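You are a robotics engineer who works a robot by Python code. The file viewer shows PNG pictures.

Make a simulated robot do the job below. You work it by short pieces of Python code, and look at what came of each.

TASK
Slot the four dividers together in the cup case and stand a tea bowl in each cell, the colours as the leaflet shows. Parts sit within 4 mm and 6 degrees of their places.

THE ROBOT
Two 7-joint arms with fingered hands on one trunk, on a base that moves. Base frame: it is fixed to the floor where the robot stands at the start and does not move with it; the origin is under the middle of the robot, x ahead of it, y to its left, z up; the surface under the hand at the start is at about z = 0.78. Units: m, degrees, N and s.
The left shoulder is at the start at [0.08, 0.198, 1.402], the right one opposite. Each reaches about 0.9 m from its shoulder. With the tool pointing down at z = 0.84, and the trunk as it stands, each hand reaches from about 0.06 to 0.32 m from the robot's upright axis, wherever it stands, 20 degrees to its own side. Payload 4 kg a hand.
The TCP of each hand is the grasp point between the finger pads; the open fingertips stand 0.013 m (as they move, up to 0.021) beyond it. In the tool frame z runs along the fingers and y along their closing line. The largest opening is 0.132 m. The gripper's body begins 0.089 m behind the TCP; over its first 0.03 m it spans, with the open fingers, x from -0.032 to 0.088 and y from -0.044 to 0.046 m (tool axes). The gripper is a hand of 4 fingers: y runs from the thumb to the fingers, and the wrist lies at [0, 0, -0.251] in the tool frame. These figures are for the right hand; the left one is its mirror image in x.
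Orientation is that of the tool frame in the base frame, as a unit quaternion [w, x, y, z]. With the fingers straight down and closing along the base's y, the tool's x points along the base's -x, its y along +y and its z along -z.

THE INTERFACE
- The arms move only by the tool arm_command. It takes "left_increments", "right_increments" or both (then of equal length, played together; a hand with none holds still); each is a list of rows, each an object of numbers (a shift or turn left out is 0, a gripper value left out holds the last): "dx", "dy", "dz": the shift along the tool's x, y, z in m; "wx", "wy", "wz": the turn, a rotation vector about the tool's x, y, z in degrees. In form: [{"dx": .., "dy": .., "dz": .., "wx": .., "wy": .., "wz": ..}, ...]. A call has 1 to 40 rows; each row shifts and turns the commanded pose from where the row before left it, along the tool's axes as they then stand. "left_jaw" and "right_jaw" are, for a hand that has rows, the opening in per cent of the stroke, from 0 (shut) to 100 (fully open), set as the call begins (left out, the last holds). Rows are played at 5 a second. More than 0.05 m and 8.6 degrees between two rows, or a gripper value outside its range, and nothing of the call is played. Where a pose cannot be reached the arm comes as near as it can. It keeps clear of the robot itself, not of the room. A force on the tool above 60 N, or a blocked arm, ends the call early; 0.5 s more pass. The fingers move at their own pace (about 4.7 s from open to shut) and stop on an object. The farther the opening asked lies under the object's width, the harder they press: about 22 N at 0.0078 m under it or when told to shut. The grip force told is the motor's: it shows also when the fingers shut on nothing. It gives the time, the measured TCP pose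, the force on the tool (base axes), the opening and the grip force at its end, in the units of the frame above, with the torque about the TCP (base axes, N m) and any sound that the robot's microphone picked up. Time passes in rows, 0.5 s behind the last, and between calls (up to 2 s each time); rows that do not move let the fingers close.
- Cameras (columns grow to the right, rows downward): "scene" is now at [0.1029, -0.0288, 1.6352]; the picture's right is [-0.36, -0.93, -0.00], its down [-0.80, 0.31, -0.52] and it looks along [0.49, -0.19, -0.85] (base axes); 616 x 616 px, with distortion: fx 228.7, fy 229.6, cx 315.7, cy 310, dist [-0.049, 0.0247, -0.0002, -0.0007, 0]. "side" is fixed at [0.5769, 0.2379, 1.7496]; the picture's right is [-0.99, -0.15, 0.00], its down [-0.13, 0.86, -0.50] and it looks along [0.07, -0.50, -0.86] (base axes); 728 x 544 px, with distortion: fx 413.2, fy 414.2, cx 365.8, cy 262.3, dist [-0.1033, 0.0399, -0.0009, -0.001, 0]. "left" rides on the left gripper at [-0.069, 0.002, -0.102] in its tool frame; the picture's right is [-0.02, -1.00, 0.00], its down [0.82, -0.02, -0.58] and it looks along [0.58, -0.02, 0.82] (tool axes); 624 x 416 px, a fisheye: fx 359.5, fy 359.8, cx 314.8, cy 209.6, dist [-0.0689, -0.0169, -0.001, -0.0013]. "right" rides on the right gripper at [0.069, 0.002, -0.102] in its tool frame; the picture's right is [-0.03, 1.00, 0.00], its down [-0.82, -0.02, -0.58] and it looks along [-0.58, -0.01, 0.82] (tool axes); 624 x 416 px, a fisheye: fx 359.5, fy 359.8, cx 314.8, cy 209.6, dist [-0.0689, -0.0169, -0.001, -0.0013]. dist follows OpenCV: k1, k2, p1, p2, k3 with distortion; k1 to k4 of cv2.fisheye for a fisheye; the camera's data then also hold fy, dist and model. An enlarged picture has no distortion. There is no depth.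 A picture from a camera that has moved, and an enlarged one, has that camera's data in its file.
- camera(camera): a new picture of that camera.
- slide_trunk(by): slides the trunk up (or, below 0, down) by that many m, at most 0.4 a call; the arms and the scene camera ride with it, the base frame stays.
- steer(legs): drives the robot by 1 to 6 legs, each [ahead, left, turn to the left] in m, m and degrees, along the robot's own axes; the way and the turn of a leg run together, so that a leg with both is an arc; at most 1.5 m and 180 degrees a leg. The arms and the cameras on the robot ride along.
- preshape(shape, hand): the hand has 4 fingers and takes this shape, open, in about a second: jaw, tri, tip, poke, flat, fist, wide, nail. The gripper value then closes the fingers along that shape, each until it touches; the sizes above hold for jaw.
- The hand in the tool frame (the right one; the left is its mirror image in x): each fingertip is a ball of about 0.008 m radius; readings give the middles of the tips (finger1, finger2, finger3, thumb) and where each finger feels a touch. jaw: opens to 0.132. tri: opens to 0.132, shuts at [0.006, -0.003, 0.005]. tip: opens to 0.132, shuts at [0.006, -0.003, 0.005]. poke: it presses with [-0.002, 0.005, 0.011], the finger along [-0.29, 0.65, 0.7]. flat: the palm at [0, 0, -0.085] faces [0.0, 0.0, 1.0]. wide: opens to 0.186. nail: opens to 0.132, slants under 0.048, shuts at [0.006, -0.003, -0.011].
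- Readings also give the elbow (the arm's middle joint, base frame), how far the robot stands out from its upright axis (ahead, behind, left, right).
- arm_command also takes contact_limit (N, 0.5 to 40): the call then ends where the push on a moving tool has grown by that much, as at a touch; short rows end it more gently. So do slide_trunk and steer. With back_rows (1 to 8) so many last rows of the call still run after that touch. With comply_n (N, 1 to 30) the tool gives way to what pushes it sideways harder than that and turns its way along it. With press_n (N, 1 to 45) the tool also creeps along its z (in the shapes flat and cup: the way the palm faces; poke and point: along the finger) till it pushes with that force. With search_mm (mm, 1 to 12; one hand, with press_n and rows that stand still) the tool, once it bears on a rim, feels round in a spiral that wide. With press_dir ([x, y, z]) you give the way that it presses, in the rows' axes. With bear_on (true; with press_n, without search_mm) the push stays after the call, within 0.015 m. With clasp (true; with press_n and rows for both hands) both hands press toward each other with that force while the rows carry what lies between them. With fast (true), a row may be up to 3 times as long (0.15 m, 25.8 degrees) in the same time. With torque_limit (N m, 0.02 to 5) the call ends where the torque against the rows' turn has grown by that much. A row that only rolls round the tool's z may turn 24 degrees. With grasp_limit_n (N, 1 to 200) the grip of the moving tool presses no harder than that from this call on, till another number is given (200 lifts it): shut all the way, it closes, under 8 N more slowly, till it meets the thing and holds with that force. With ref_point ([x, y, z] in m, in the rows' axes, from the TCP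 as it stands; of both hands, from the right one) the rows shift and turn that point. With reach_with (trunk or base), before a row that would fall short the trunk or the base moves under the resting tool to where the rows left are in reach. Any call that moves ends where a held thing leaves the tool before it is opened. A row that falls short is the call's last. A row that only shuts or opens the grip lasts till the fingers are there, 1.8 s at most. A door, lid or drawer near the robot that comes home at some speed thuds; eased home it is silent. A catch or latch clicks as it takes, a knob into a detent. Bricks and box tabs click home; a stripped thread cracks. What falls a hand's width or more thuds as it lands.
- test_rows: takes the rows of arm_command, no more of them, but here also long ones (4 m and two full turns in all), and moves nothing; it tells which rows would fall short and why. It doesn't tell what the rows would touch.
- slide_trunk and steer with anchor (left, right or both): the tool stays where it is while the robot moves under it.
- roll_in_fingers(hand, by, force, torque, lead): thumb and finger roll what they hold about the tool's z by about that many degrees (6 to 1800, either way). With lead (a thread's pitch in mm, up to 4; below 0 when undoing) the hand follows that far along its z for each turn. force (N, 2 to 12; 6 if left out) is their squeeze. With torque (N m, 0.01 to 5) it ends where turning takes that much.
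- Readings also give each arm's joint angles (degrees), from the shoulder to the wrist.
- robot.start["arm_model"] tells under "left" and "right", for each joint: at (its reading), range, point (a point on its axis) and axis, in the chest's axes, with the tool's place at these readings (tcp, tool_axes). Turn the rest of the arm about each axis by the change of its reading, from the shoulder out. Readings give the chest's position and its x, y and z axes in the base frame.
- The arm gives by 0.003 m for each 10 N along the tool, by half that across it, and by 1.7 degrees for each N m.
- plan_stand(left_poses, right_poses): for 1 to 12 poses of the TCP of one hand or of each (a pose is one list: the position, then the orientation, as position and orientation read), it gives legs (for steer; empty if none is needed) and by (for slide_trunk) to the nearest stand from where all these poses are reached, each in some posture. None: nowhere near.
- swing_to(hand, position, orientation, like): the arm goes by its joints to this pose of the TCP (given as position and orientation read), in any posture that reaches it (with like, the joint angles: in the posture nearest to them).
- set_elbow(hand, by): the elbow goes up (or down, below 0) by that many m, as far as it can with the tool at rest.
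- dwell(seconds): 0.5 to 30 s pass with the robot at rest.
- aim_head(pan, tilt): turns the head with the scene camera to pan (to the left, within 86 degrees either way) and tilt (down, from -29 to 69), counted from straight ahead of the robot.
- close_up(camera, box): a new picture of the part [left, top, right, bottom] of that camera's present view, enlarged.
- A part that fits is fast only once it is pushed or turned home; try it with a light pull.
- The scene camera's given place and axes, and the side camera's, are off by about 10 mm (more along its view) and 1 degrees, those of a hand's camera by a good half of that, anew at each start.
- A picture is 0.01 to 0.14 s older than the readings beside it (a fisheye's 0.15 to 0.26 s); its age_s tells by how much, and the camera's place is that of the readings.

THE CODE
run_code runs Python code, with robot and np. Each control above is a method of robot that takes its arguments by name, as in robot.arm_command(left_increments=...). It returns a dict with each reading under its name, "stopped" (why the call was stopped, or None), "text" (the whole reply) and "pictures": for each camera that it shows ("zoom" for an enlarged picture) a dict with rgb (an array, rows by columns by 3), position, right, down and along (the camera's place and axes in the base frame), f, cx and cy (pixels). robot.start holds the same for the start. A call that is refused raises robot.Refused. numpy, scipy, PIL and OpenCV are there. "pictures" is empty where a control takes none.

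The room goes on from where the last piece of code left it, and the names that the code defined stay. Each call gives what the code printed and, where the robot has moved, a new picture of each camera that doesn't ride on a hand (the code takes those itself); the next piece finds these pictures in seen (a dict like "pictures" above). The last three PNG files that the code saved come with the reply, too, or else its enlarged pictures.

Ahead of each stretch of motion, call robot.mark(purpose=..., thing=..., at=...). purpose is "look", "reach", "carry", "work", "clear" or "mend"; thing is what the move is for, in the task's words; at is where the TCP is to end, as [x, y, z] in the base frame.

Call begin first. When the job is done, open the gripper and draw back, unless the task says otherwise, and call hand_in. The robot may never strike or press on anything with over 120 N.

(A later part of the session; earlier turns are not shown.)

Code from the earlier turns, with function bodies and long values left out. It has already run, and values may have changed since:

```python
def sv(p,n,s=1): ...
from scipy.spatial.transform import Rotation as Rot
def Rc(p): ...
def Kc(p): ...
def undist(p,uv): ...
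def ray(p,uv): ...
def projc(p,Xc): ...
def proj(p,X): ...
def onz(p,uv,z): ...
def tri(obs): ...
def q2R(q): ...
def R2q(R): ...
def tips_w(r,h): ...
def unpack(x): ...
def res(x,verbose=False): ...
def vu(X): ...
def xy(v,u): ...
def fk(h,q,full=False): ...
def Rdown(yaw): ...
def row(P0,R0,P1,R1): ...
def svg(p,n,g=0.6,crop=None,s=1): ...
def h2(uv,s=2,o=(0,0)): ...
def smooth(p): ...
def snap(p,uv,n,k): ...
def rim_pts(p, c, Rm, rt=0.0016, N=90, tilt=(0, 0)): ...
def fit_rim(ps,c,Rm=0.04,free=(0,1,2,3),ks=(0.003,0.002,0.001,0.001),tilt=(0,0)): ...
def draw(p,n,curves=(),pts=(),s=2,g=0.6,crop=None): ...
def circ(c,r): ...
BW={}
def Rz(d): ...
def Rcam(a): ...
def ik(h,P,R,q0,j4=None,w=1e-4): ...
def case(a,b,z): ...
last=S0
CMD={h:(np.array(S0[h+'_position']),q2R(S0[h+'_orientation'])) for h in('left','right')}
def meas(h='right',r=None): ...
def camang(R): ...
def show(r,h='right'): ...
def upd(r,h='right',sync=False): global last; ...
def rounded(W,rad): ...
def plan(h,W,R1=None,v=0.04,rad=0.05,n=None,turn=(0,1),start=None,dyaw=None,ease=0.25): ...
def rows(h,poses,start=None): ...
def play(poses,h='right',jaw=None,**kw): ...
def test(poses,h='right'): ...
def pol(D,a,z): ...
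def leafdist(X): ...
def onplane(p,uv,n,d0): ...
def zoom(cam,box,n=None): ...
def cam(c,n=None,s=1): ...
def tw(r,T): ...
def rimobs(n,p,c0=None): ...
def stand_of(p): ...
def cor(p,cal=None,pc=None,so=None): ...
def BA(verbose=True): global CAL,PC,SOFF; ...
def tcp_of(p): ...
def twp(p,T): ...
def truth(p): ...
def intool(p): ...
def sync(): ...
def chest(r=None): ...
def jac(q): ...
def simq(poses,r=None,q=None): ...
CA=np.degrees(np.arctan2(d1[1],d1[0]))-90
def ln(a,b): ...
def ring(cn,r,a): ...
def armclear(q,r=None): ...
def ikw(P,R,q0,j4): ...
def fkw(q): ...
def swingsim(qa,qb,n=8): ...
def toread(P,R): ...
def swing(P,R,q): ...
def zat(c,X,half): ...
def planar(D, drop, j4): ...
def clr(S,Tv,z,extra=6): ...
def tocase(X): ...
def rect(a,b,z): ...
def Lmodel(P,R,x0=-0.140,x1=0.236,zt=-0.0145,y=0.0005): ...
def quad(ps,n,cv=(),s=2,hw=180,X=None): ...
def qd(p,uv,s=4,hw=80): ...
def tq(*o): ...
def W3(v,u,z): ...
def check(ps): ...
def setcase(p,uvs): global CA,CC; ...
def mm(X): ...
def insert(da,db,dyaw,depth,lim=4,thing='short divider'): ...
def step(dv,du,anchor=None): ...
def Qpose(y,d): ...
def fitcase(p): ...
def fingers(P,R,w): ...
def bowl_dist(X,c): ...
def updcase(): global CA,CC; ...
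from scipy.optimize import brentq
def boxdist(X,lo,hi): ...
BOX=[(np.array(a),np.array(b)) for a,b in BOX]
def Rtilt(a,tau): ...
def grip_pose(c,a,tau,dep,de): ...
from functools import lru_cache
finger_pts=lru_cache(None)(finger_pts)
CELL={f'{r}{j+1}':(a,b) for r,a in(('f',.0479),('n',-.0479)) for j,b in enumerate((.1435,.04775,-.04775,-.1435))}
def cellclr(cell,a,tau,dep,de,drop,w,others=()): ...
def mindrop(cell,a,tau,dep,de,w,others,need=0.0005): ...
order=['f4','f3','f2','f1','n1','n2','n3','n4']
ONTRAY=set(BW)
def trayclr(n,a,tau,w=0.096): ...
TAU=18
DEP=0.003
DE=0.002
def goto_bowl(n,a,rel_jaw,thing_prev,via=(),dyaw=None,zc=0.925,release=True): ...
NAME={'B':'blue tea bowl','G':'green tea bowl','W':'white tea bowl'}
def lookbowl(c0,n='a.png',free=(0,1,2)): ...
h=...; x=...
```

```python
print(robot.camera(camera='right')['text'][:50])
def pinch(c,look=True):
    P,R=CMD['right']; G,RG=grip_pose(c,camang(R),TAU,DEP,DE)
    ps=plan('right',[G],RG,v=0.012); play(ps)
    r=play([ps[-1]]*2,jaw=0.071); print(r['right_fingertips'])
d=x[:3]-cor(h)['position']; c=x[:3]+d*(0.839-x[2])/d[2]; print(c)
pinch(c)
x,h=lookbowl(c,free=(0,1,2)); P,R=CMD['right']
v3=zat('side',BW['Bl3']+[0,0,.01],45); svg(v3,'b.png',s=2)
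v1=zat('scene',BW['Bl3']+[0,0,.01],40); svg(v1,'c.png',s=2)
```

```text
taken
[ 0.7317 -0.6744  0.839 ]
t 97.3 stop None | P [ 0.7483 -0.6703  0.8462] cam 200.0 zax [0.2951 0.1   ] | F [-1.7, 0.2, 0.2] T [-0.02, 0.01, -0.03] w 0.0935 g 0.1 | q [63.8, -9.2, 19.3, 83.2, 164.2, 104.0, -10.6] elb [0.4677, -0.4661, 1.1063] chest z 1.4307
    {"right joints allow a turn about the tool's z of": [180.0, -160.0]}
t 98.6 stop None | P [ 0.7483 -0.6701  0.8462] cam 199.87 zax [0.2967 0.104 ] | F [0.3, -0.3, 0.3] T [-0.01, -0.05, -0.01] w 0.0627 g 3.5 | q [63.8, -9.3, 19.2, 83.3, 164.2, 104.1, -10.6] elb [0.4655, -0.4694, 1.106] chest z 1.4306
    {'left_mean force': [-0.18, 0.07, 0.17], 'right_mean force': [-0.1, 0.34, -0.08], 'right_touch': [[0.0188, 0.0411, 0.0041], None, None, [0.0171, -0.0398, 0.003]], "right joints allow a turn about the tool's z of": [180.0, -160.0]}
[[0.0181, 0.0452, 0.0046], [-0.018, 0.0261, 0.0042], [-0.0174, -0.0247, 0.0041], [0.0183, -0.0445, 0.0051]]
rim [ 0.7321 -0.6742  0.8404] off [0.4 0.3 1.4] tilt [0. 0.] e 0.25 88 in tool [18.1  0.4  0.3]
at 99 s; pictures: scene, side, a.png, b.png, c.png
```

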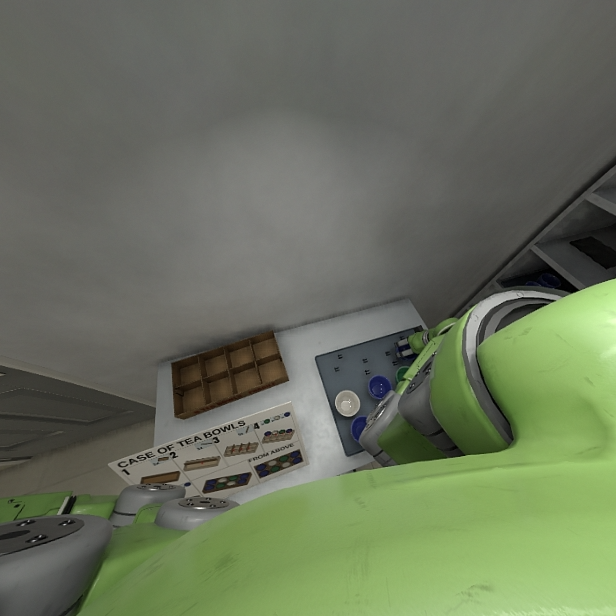

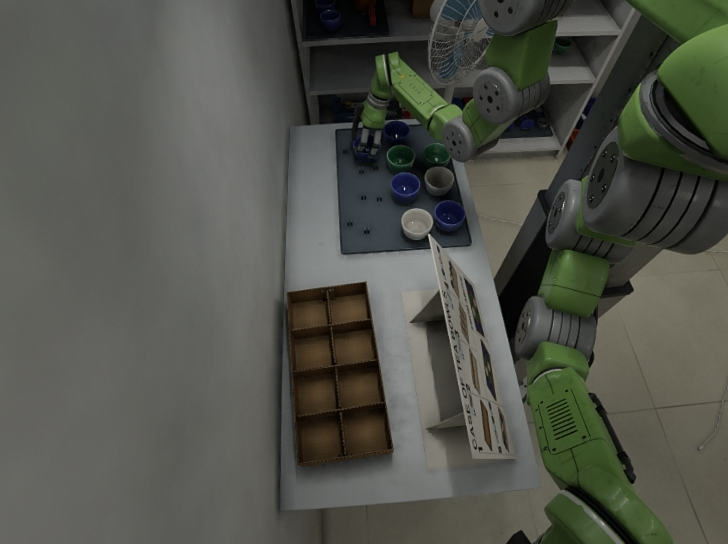

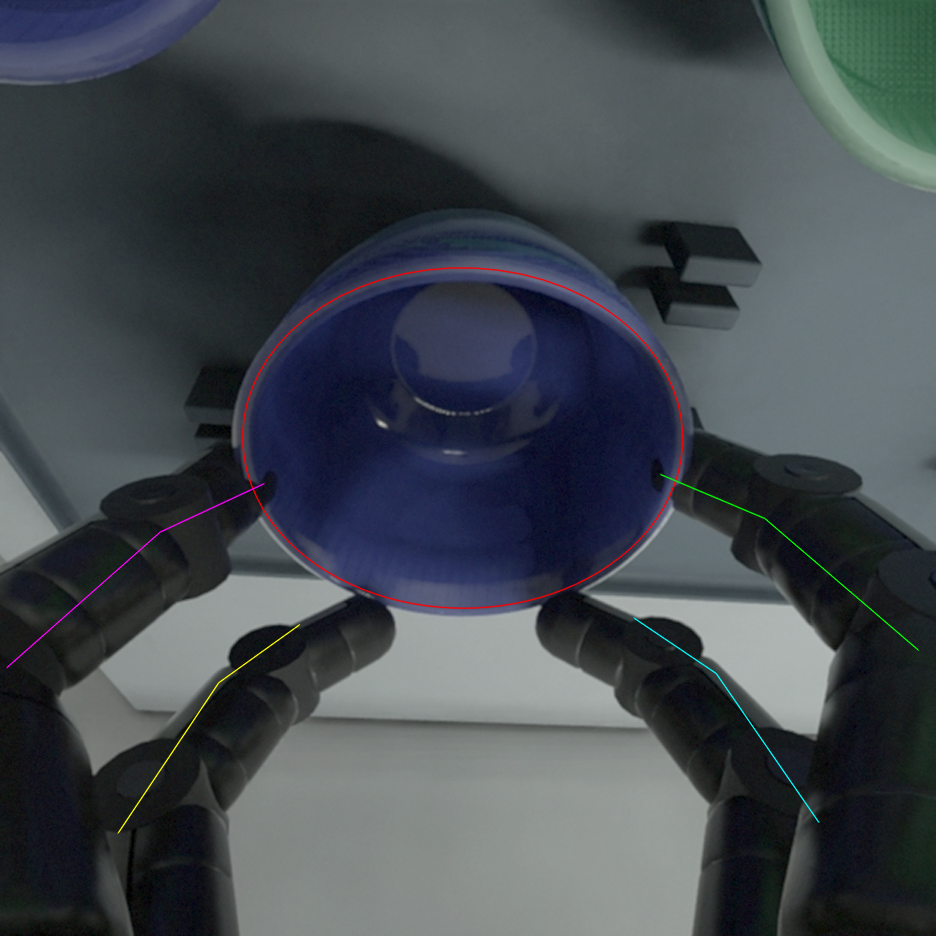

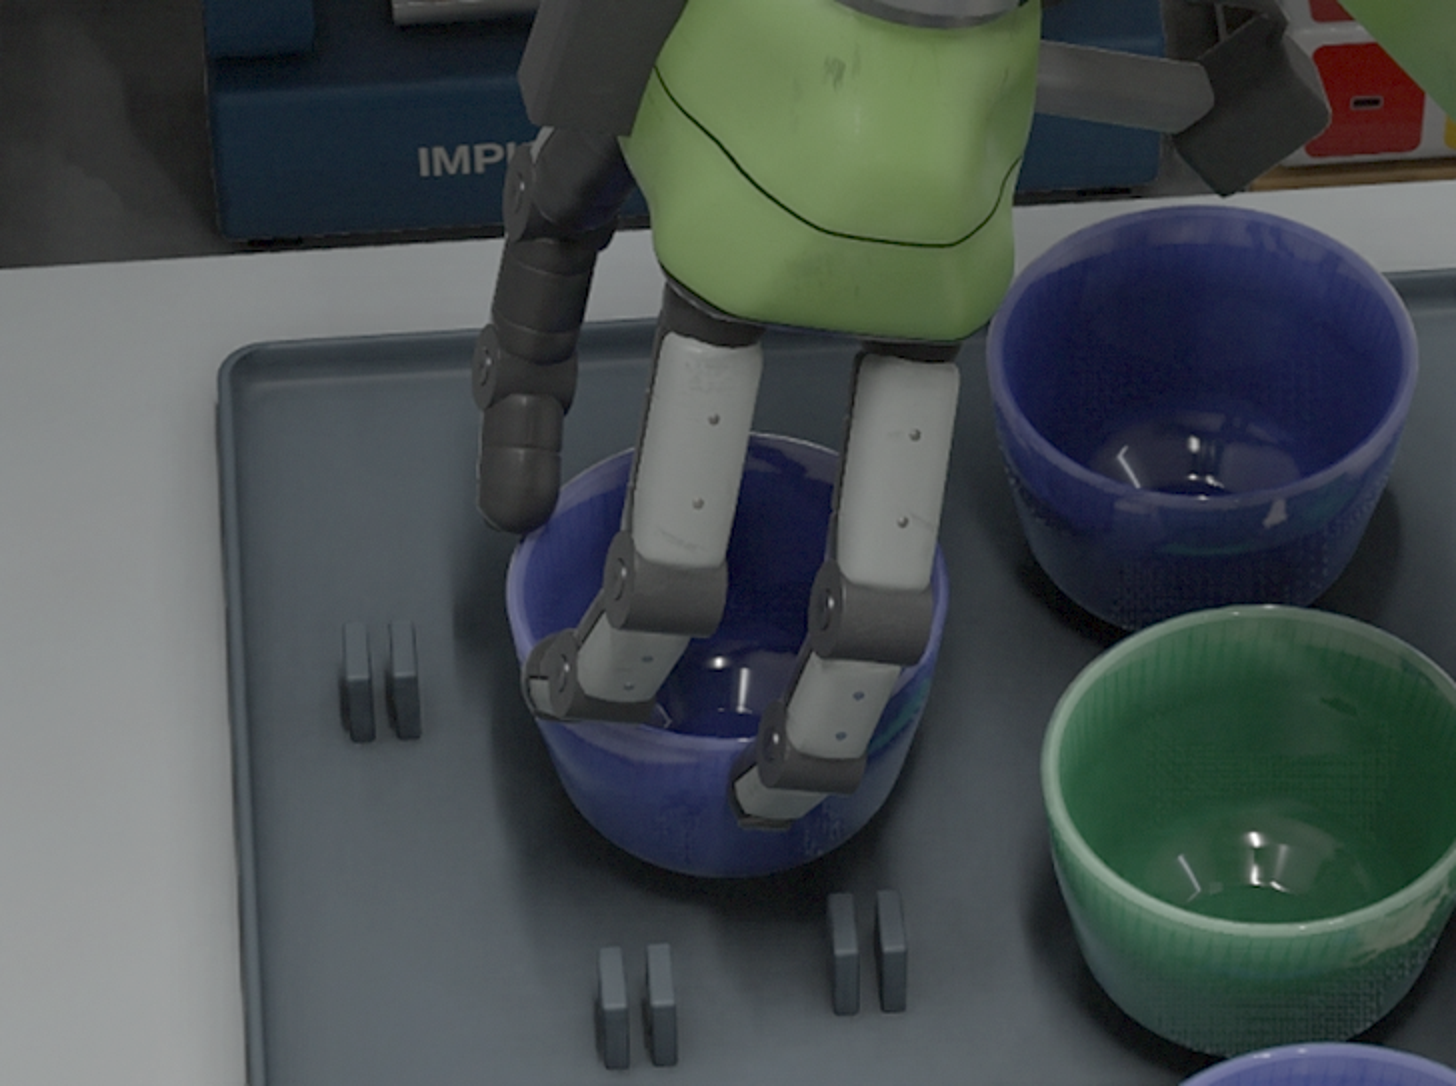

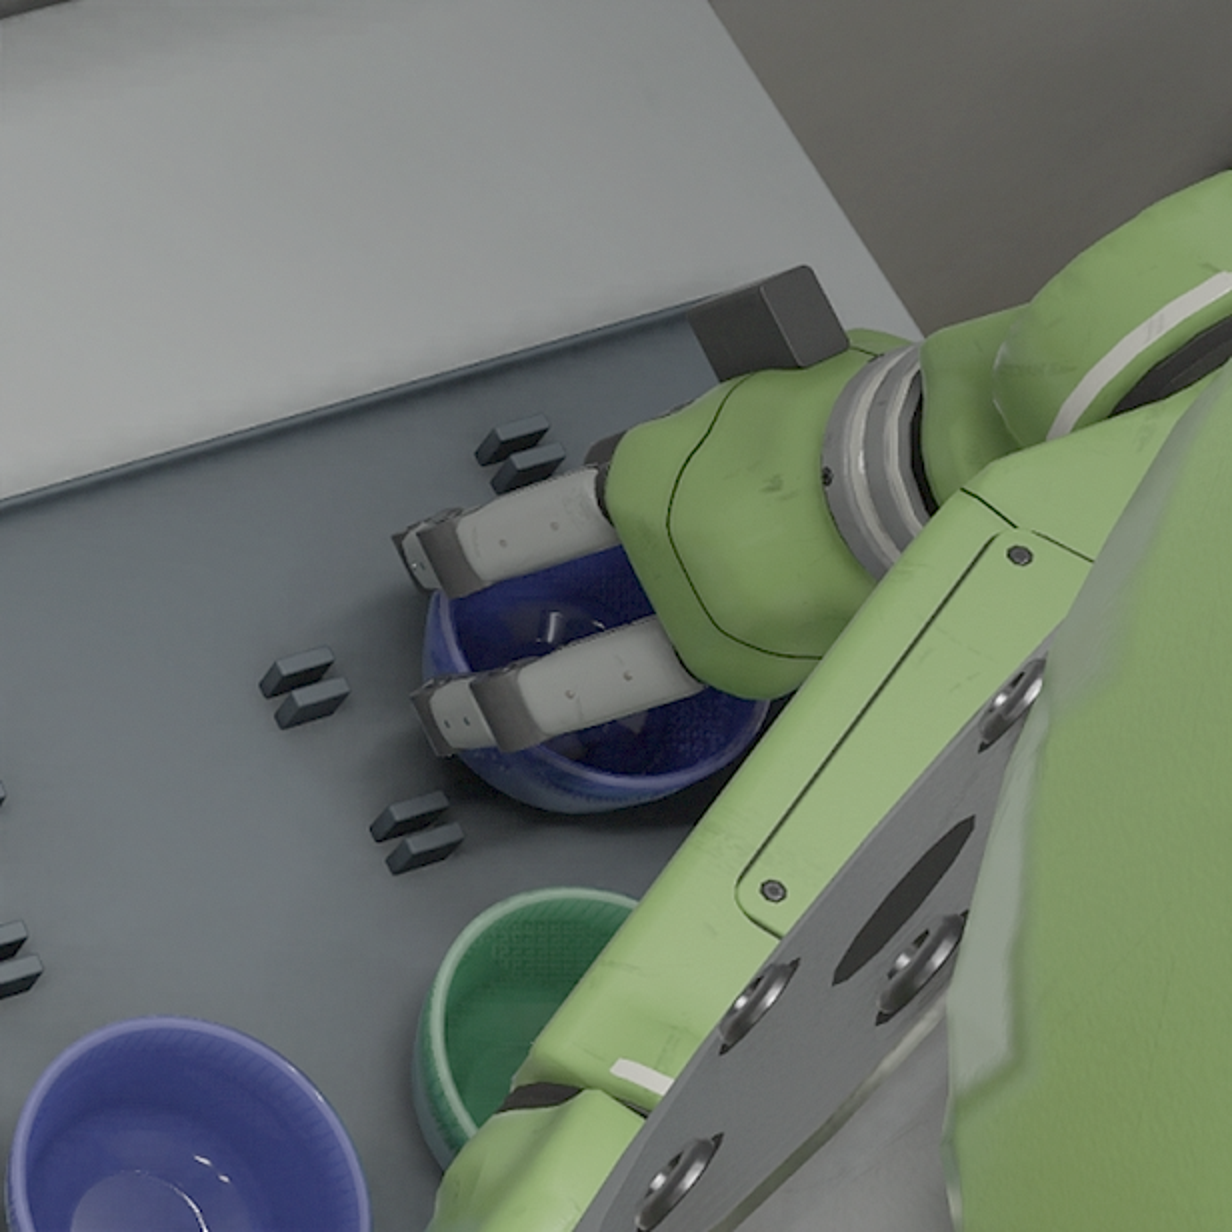

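```python
P,R=CMD['right']
robot.mark(purpose='carry',thing='blue tea bowl',at=case(*CELL['f4'],0.85).tolist())
r=play([(P+[0,0,d],R) for d in(0.002,0.006,0.011,0.014)]); print(r['right_fingertips'])
x,h=lookbowl(x[:3]+[0,0,0.014],free=(0,1,2,4,5)); P,R=CMD['right']
v3=zat('side',BW['Bl3']+[0,0,.01],45); svg(v3,'b.png',s=2)
print(fit_rim([v3],x[:3]+[0,.002,.002],0.0402,free=(0,1,4,5)))
```

```text
t 99.9 stop None | P [ 0.7479 -0.6689  0.8615] cam 200.03 zax [0.2991 0.1007] | F [-0.7, -0.3, -1.7] T [0.01, 0.0, 0.0] w 0.0695 g 2.8 | q [63.7, -10.3, 20.8, 85.2, 162.7, 107.2, -11.3] elb [0.4663, -0.4684, 1.1046] chest z 1.4306
    {'right_touch': [[0.0188, 0.0418, 0.0039], None, None, [0.0171, -0.0396, 0.0035]], "right joints allow a turn about the tool's z of": [180.0, -160.0]}
[[0.0181, 0.0467, 0.0054], [-0.0173, 0.0363, 0.0061], [-0.0176, -0.0356, 0.0043], [0.0182, -0.0448, 0.0046]]
rim [ 0.7326 -0.6736  0.8535] off [ 0.5  0.6 -0.9] tilt [-0.2 -0.4] e 0.13 90 in tool [17.2  1.1  1. ]
(array([ 0.733 , -0.6702,  0.8555,  0.0402,  0.0059, -0.003 ]), np.float64(0.12107601355831289), 67)
at 100 s; pictures: scene, side, a.png, b.png
```

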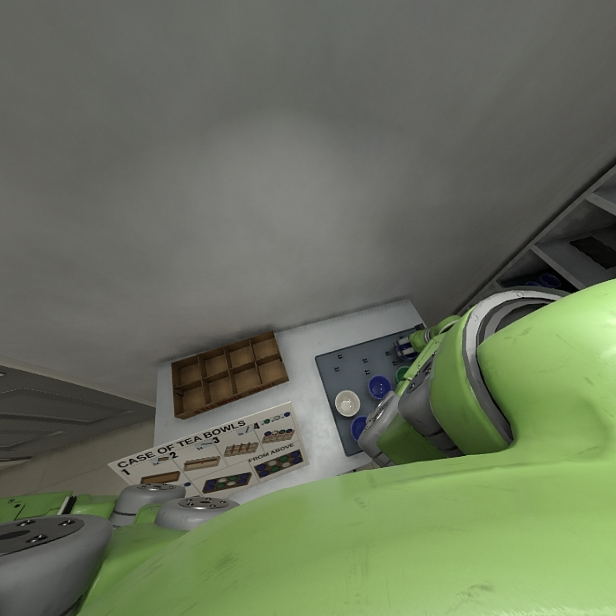

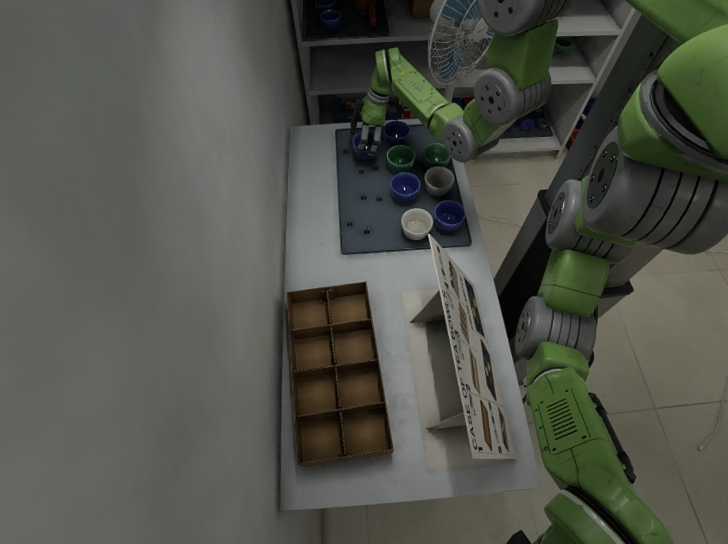

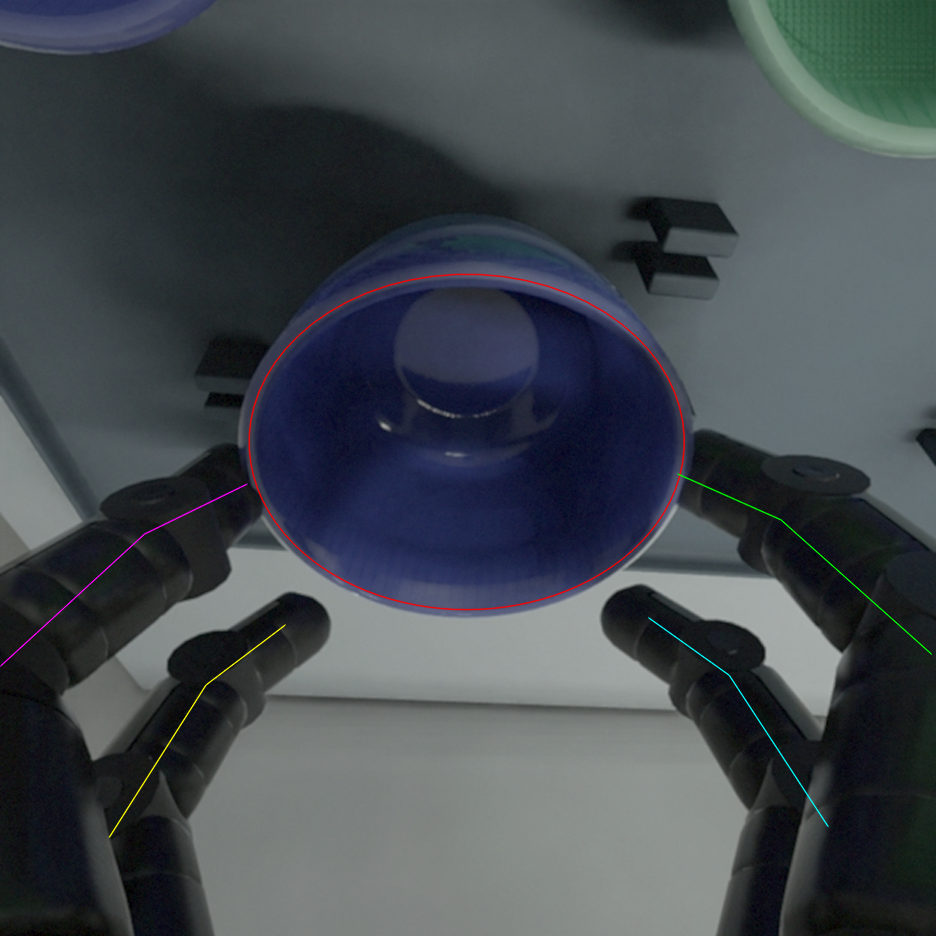

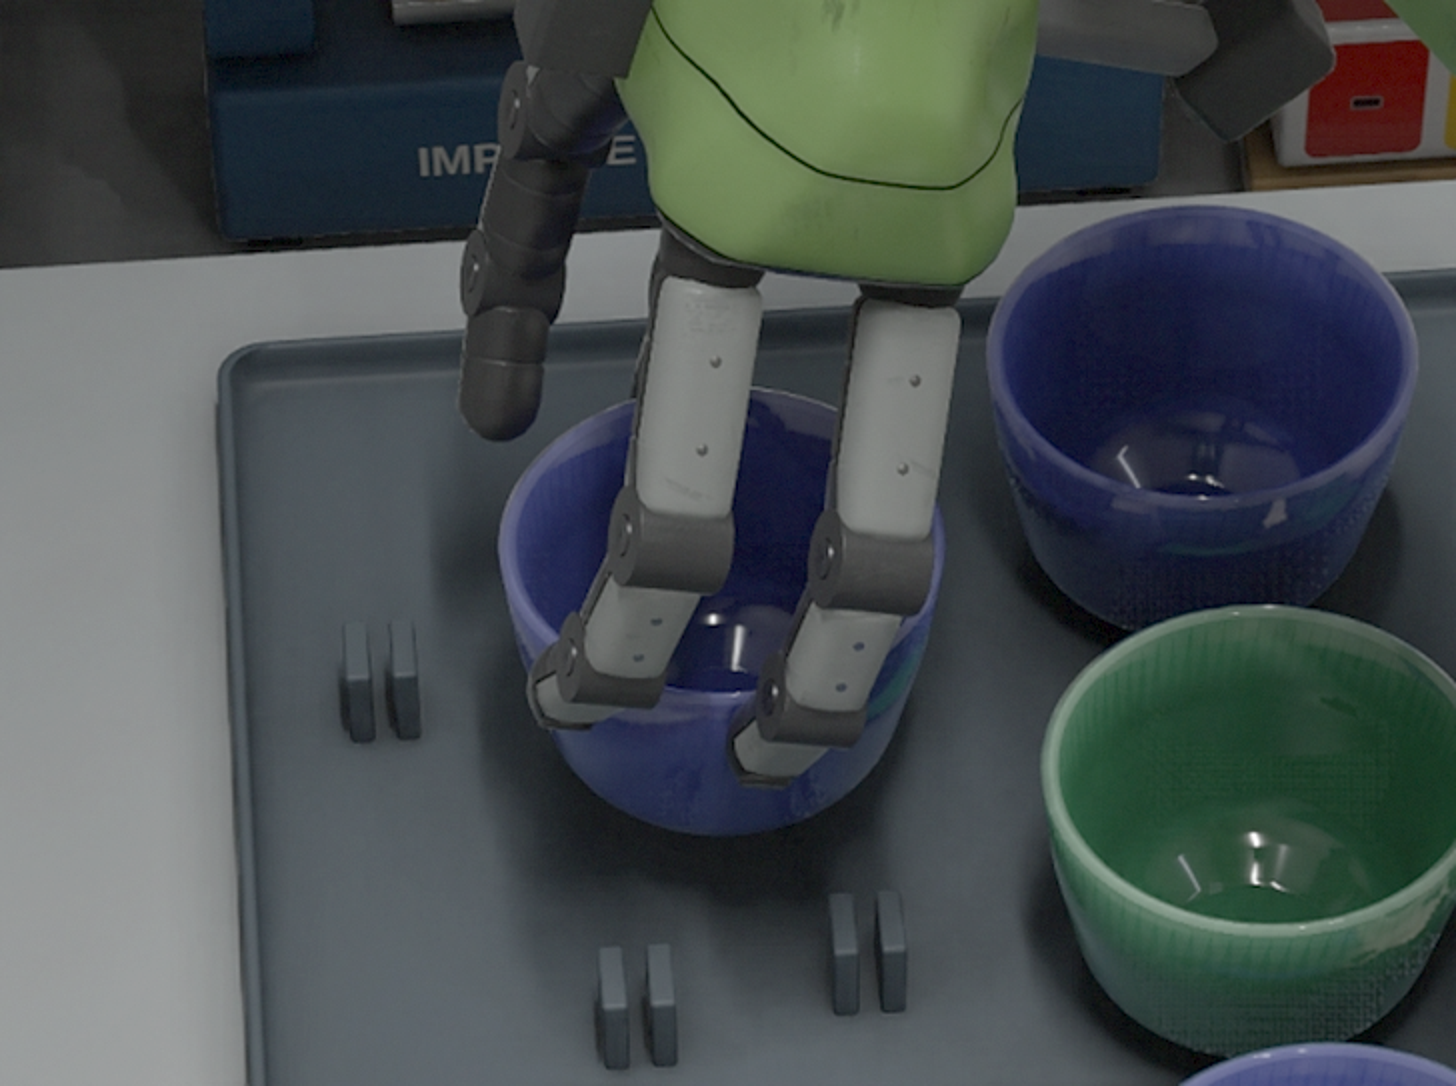

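```python
h0=h
r=robot.dwell(seconds=2); upd(r); print(r['right_fingertips'])
x,h=lookbowl(x[:3],free=(0,1,2,4,5))
```

```text
t 101.9 stop None | P [ 0.7477 -0.6689  0.8613] cam 199.87 zax [0.2968 0.1019] | F [1.0, -0.1, -0.7] T [0.03, -0.01, 0.03] w 0.0711 g 2.6 | q [63.7, -10.3, 20.8, 85.2, 162.7, 107.2, -11.3] elb [0.4663, -0.4684, 1.1046] chest z 1.4306
    {'left_mean force': [-0.06, 0.08, -0.12], 'right_mean force': [0.02, 0.06, -1.25], 'right_touch': [[0.0184, 0.0415, 0.0027], None, None, [0.0176, -0.0402, 0.0028]]}
[[0.0181, 0.0467, 0.0054], [-0.0186, 0.0382, 0.0046], [-0.0185, -0.038, 0.0052], [0.0181, -0.0445, 0.0059]]
rim [ 0.7324 -0.6737  0.8533] off [-0.2 -0.1 -0.2] tilt [-0.3 -0.1] e 0.11 89 in tool [17.2  1.   1. ]
at 102 s; pictures: scene, side, a.png
```

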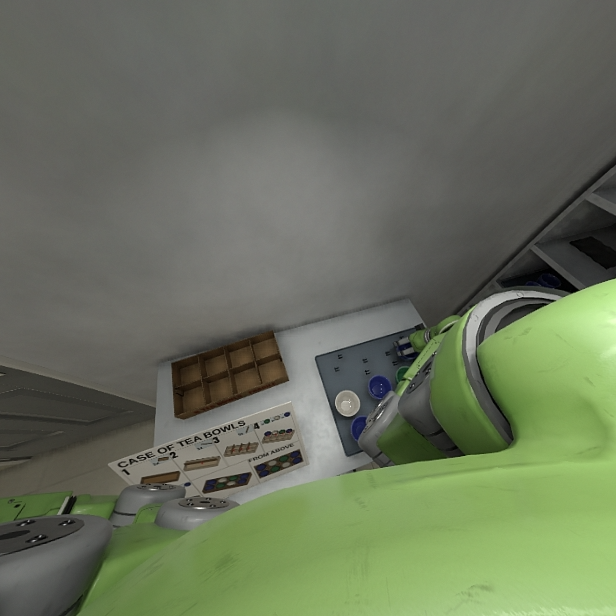

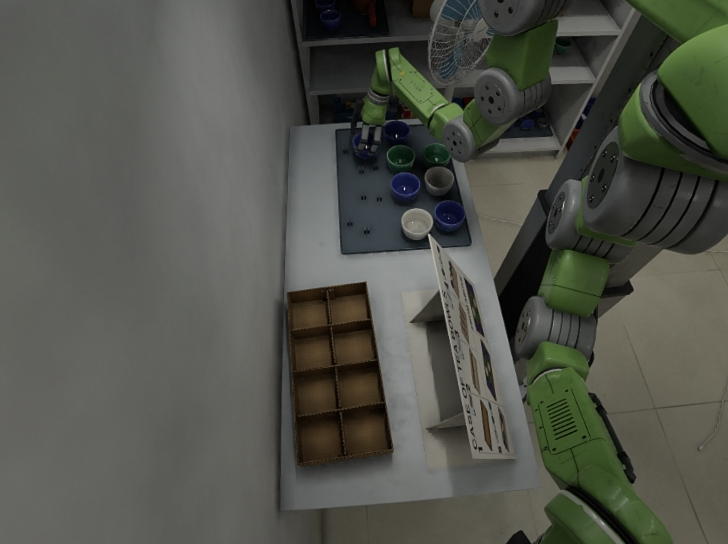

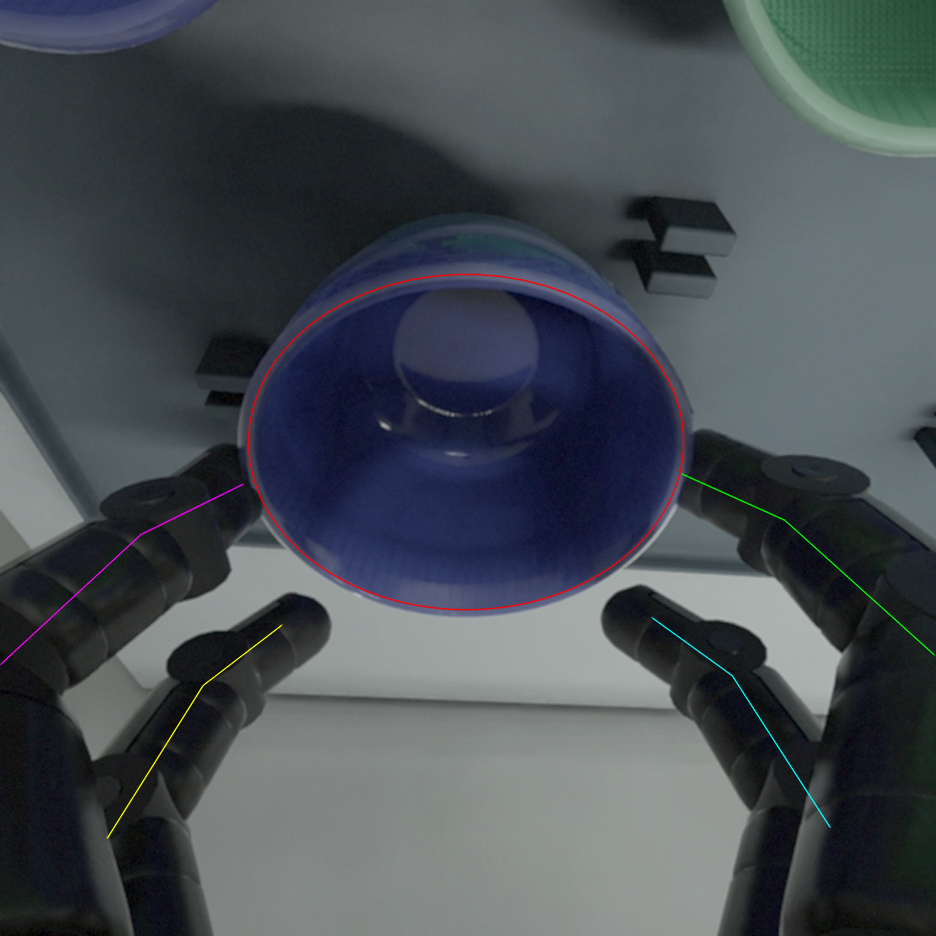

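```python
def hand_now(P,R):
    t=np.array(last['right_fingertips']); w1=round(t[0,1]-t[3,1]-0.016,3); w2=round(t[1,1]-t[2,1]-0.016,3); y0=(t[0,1]+t[3,1])/2
    F1=fingers(P+R@[0,y0,0],R,w1); F2=fingers(P,R,w2); return [F1[0],F2[1],F2[2],F1[3]]
def drop_for(cell,a,ct,tau,need=0.0):
    R=Rtilt(a,tau); d=18
    while d>=0:
        P=np.r_[CELL[cell],0.8383+d/1000]-R@ct; X=np.concatenate(hand_now(P,R)+fingers(P,R,0.081)+fingers(P,R,0.07)[1:3])
        if min(boxdist(X,*b).min() for b in BOX)-0.008<need: break
        d-=1
    return d+1
def carry(cell,a,thing,via=(),dyaw=None,tau=None):
    P,R=CMD['right']; RT=Rtilt(CA+a,tau or TAU); T=case(*CELL[cell],0.883)-RT@ct; zc=0.918-(RT@ct)[2]
    ps=plan('right',[np.r_[P[:2],zc],*[np.r_[w[:2],zc] for w in via],np.r_[T[:2],zc],T],RT,v=0.034,rad=[0.03]+[0.1]*len(via)+[0.025],turn=(0.1,0.9),ease=0.25,dyaw=dyaw)
    if not check(ps+[(T-[0,0,0.043],RT)]): return False
    robot.mark(purpose='carry',thing=thing,at=(T-[0,0,0.04]).tolist())
    r=play(ps); print(r['right_fingertips']); return not r['stopped']
def lookcell(cell):
    global ct
    P,R=CMD['right']; x,h=lookbowl(P+R@ct,free=(0,1,2,4,5)); P,R=CMD['right']; ct=R.T@(x[:3]-P)
    v=zat('side',x[:3]-[0,0,.02],50); s=zat('scene',x[:3]-[0,0,.02],40)
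    y,e,k=fit_rim([v],x[:3],0.0402,free=(0,1),ks=(0.005,0.003,0.0015,0.001),tilt=x[4:]); print('hand cam',mm(x[:3]),'side cam',mm(y[:3]),round(e,2),k,'cell',CELL[cell])
    draw(v,'b.png',[circ(y[:3],0.0402)],s=1.5); draw(s,'c.png',[circ(y[:3],0.0402)],s=1.5); return x,y,h
P,R=CMD['right']; ct=R.T@(x[:3]-P)
print([(a,drop_for('f4',a,ct,18)) for a in range(213,240,3)])
if carry('f4',225,'blue tea bowl'): x,y,h=lookcell('f4')
```

```text
[(213, 19), (216, 17), (219, 14), (222, 11), (225, 10), (228, 10), (231, 16), (234, 18), (237, 19)]
25 rows, clr 0.061 q end [-24.   6.  12.  73. 161.  89.  41.] every row is in reach
t 107.2 stop None | P [ 0.7964 -0.1096  0.8903] cam 241.71 zax [0.1423 0.2738] | F [-0.2, 0.3, -2.1] T [0.01, 0.02, 0.03] w 0.0714 g 1.1 | q [-23.8, 3.4, 17.5, 78.1, 156.6, 99.0, 37.6] elb [0.5223, -0.3747, 1.12] chest z 1.4289
    {'right_touch': [[0.0186, 0.041, 0.0047], None, None, [0.0182, -0.0407, 0.0022]], "right joints allow a turn about the tool's z of": [130.0, -210.0]}
[[0.0182, 0.0487, 0.0046], [-0.0176, 0.0402, 0.0053], [-0.0189, -0.0401, 0.0053], [0.0179, -0.0453, 0.005]]
rim [ 0.7882 -0.1219  0.8828] off [ 1.5  0.2 -0.2] tilt [0.8 0.8] e 0.11 90 in tool [17.2  1.1  0.4]
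hand cam [[49.3, -143.8, 882.8]] side cam [[48.8, -144.6, 882.8]] 0.17 62 cell (0.0479, -0.1435)
at 107 s; pictures: scene, side, a.png, b.png, c.png
```

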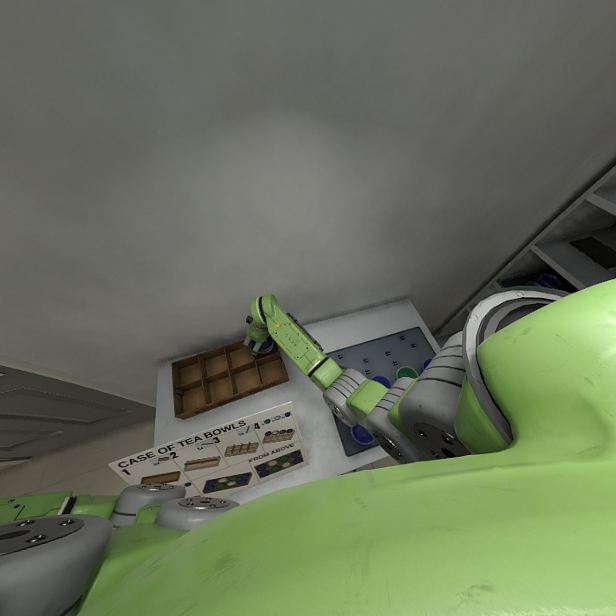

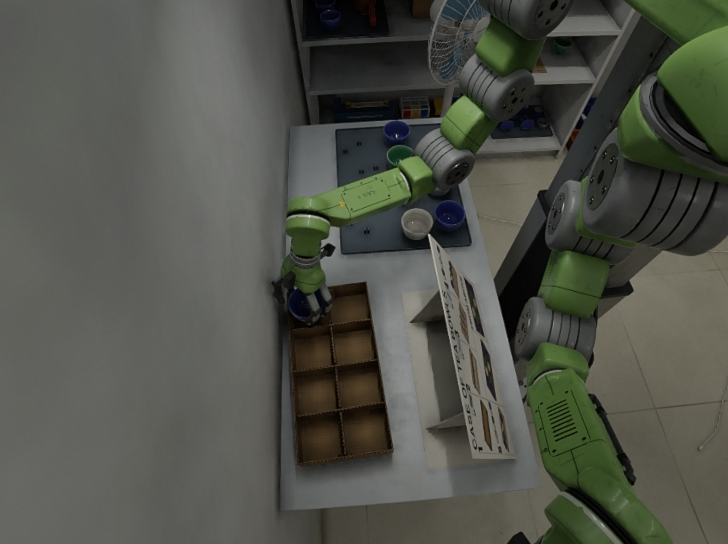

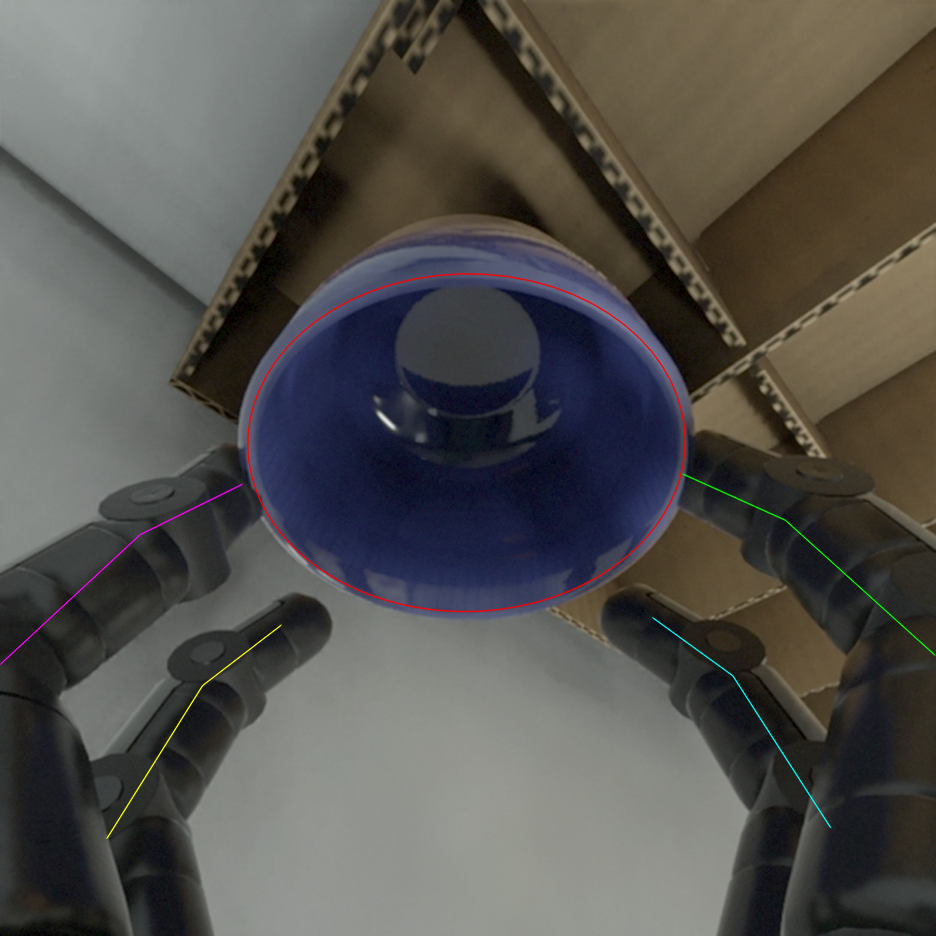

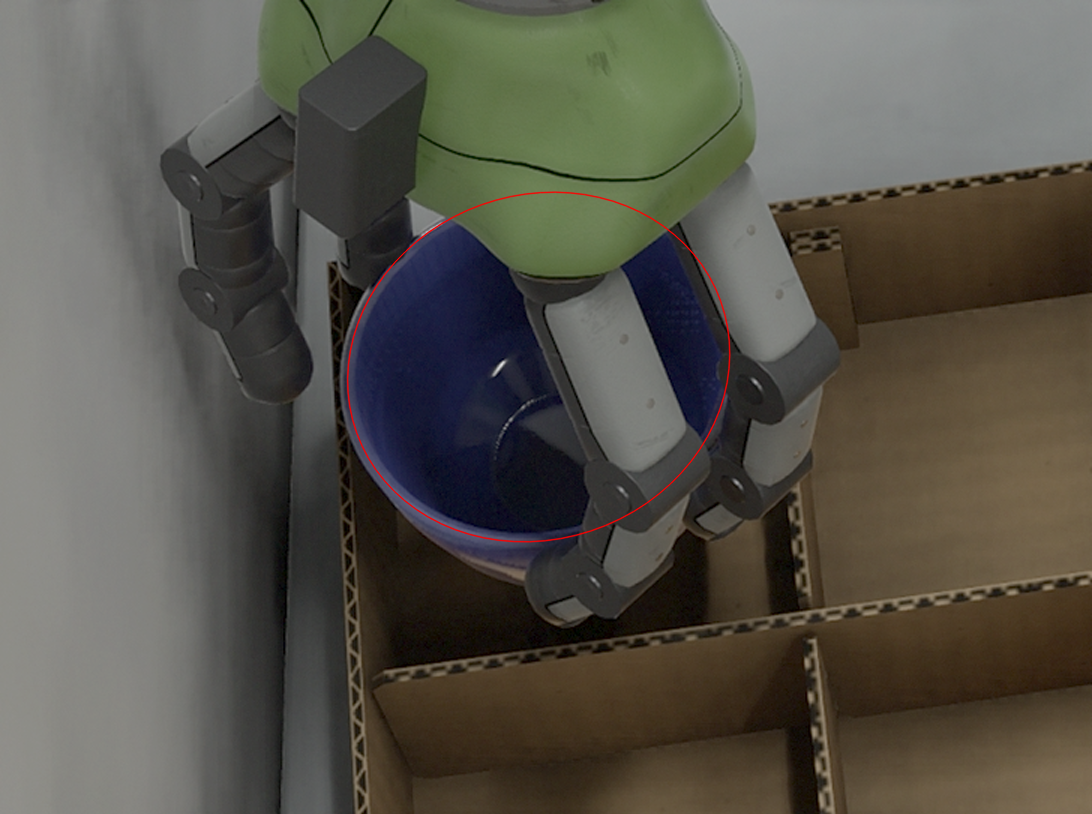

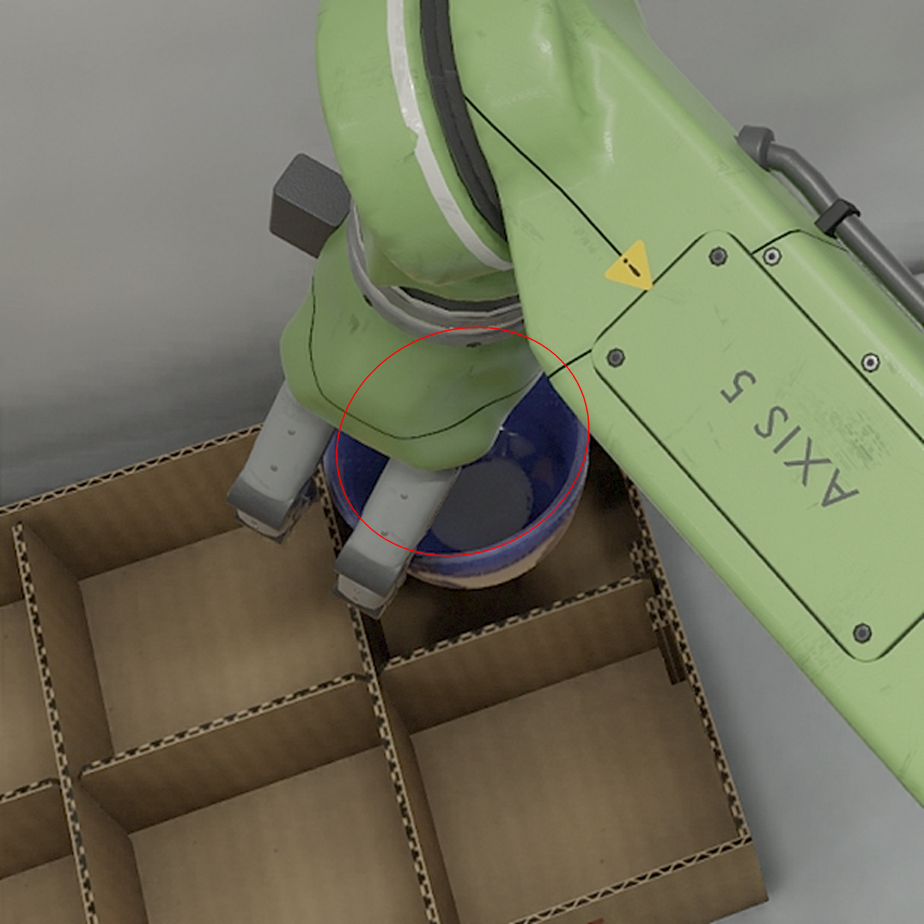

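```python
print(mm(onz(cor(h),h2([(170,383)],1.5),0.846)),mm(onz(cor(h),h2([(748,357)],1.5),0.8415)))
s=zat('scene',x[:3]-[0,0,.02],40); print(mm(fit_rim([s],x[:3],0.0402,free=(0,1),ks=(0.005,0.003,0.0015,0.001))[0][:3]),mm(onz(cor(s),h2([(750,838)],1.5),0.8473)),mm(onz(cor(s),h2([(371,672)],1.5),0.8418)))
v=zat('side',x[:3]-[0,0,.02],50); print(mm(onz(cor(v),h2([(328,263)],1.5),0.8455)),mm(onz(cor(v),h2([(807,620),(383,677)],1.5),0.8415)))
```

```text
[[96.1, -193.2, 846.0]] [[1.8, -97.9, 841.5]]
[[47.9, -142.2, 882.8]] [[-96.6, -192.6, 847.3]] [[-0.2, -94.6, 841.8]]
[[97.5, -193.3, 845.5]] [[0.4, -95.5, 841.5], [91.0, -95.8, 841.5]]
at 107 s; pictures: 316_zoom.png, 318_zoom.png
```

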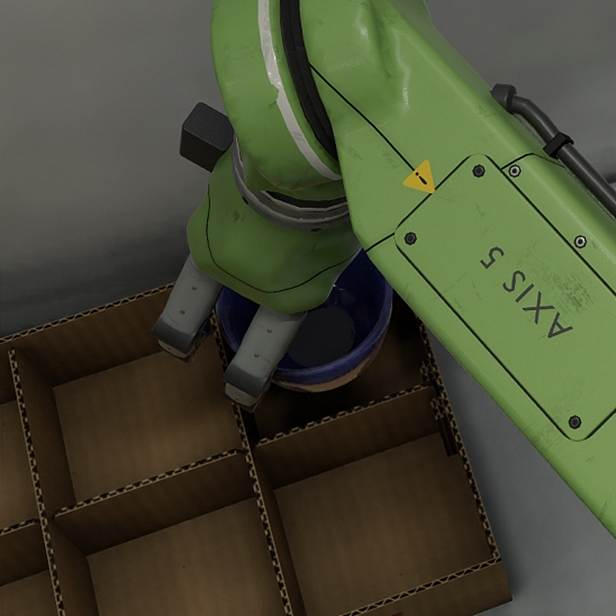

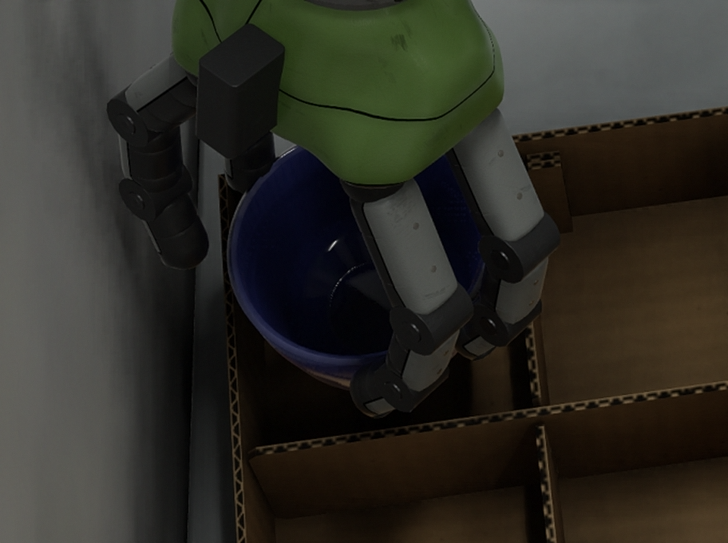

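```python
def lower(da,db,depth,thing,lim=2):
    P,R=CMD['right']; P1=P+Rz(CA)@[da,db,0]
    ds=list(np.arange(0.005,depth-0.0119,0.005))+list(np.linspace(depth-0.009,depth,4))
    ps=[(P+(P1-P)*min(1,(i+1)/3)-[0,0,d],R) for i,d in enumerate(ds)]
    if not check(ps): return
    r=play(ps,contact_limit=lim); print(r['right_fingertips'])
def both(c,tilt=(0,0),free=(0,1,2),sv_=True):
    v=zat('side',np.array(c)-[0,0,.01],50); s=zat('scene',np.array(c)-[0,0,.01],40)
    y,e,k=fit_rim([v,s],c,0.0402,free=free,ks=(0.005,0.003,0.0015,0.001),tilt=tilt); print('fixed cams',mm(y[:3]),'tilt',np.degrees(y[4:]).round(1),round(e,2),k)
    if sv_: draw(v,'b.png',[circ(y[:3],0.0402)],s=1.5); draw(s,'c.png',[circ(y[:3],0.0402)],s=1.5)
    return y
def lookcell(cell):
    global ct
    P,R=CMD['right']; x,h=lookbowl(P+R@ct,free=(0,1,2,4,5)); P,R=CMD['right']; ct=R.T@(x[:3]-P)
    print('hand cam',mm(x[:3]),'cell',CELL[cell]); y=both(x[:3]+[0,0,0.003],x[4:]); return x,y,h
lower(-0.0002,-0.0002,0.043,'blue tea bowl')
x,y,h=lookcell('f4')
```

```text
10 rows, clr 0.06 q end [-24.   6.  13.  72. 161.  89.  41.] every row is in reach
t 110.1 stop stopped in row 10 (right hand): the force on the tool changed by as much as was asked; the commanded pose now lies on the row's line, as far along as the tool got | P [ 0.7964 -0.1087  0.8486] cam 241.71 zax [0.1423 0.2738] | F [0.6, -0.2, -1.0] T [0.04, 0.01, 0.02] w 0.0705 g 1.9 | q [-23.9, 5.8, 13.0, 73.0, 160.7, 89.4, 40.8] elb [0.5221, -0.3715, 1.116] chest z 1.4289
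    {'right_touch': [[0.0185, 0.0417, 0.0038], None, None, [0.0166, -0.04, 0.0028]], "right joints allow a turn about the tool's z of": [130.0, -210.0], 'stopped in row 10 (right hand)': "the force on the tool changed by as much as was asked; the commanded pose now lies on the row's line, as far along as the tool got"}
[[0.0182, 0.0487, 0.0046], [-0.0179, 0.0391, 0.005], [-0.0176, -0.0389, 0.005], [0.0179, -0.0453, 0.005]]
rim [ 0.7883 -0.1209  0.8426] off [ 0.6  1.6 -0.3] tilt [0.6 0.5] e 0.05 90 in tool [17.2  1.1  0.2]
hand cam [[49.7, -142.8, 842.6]] cell (0.0479, -0.1435)
fixed cams [[47.5, -141.7, 842.9]] tilt [0.6 0.5] 0.29 138
at 110 s; pictures: scene, side, a.png, b.png, c.png
```

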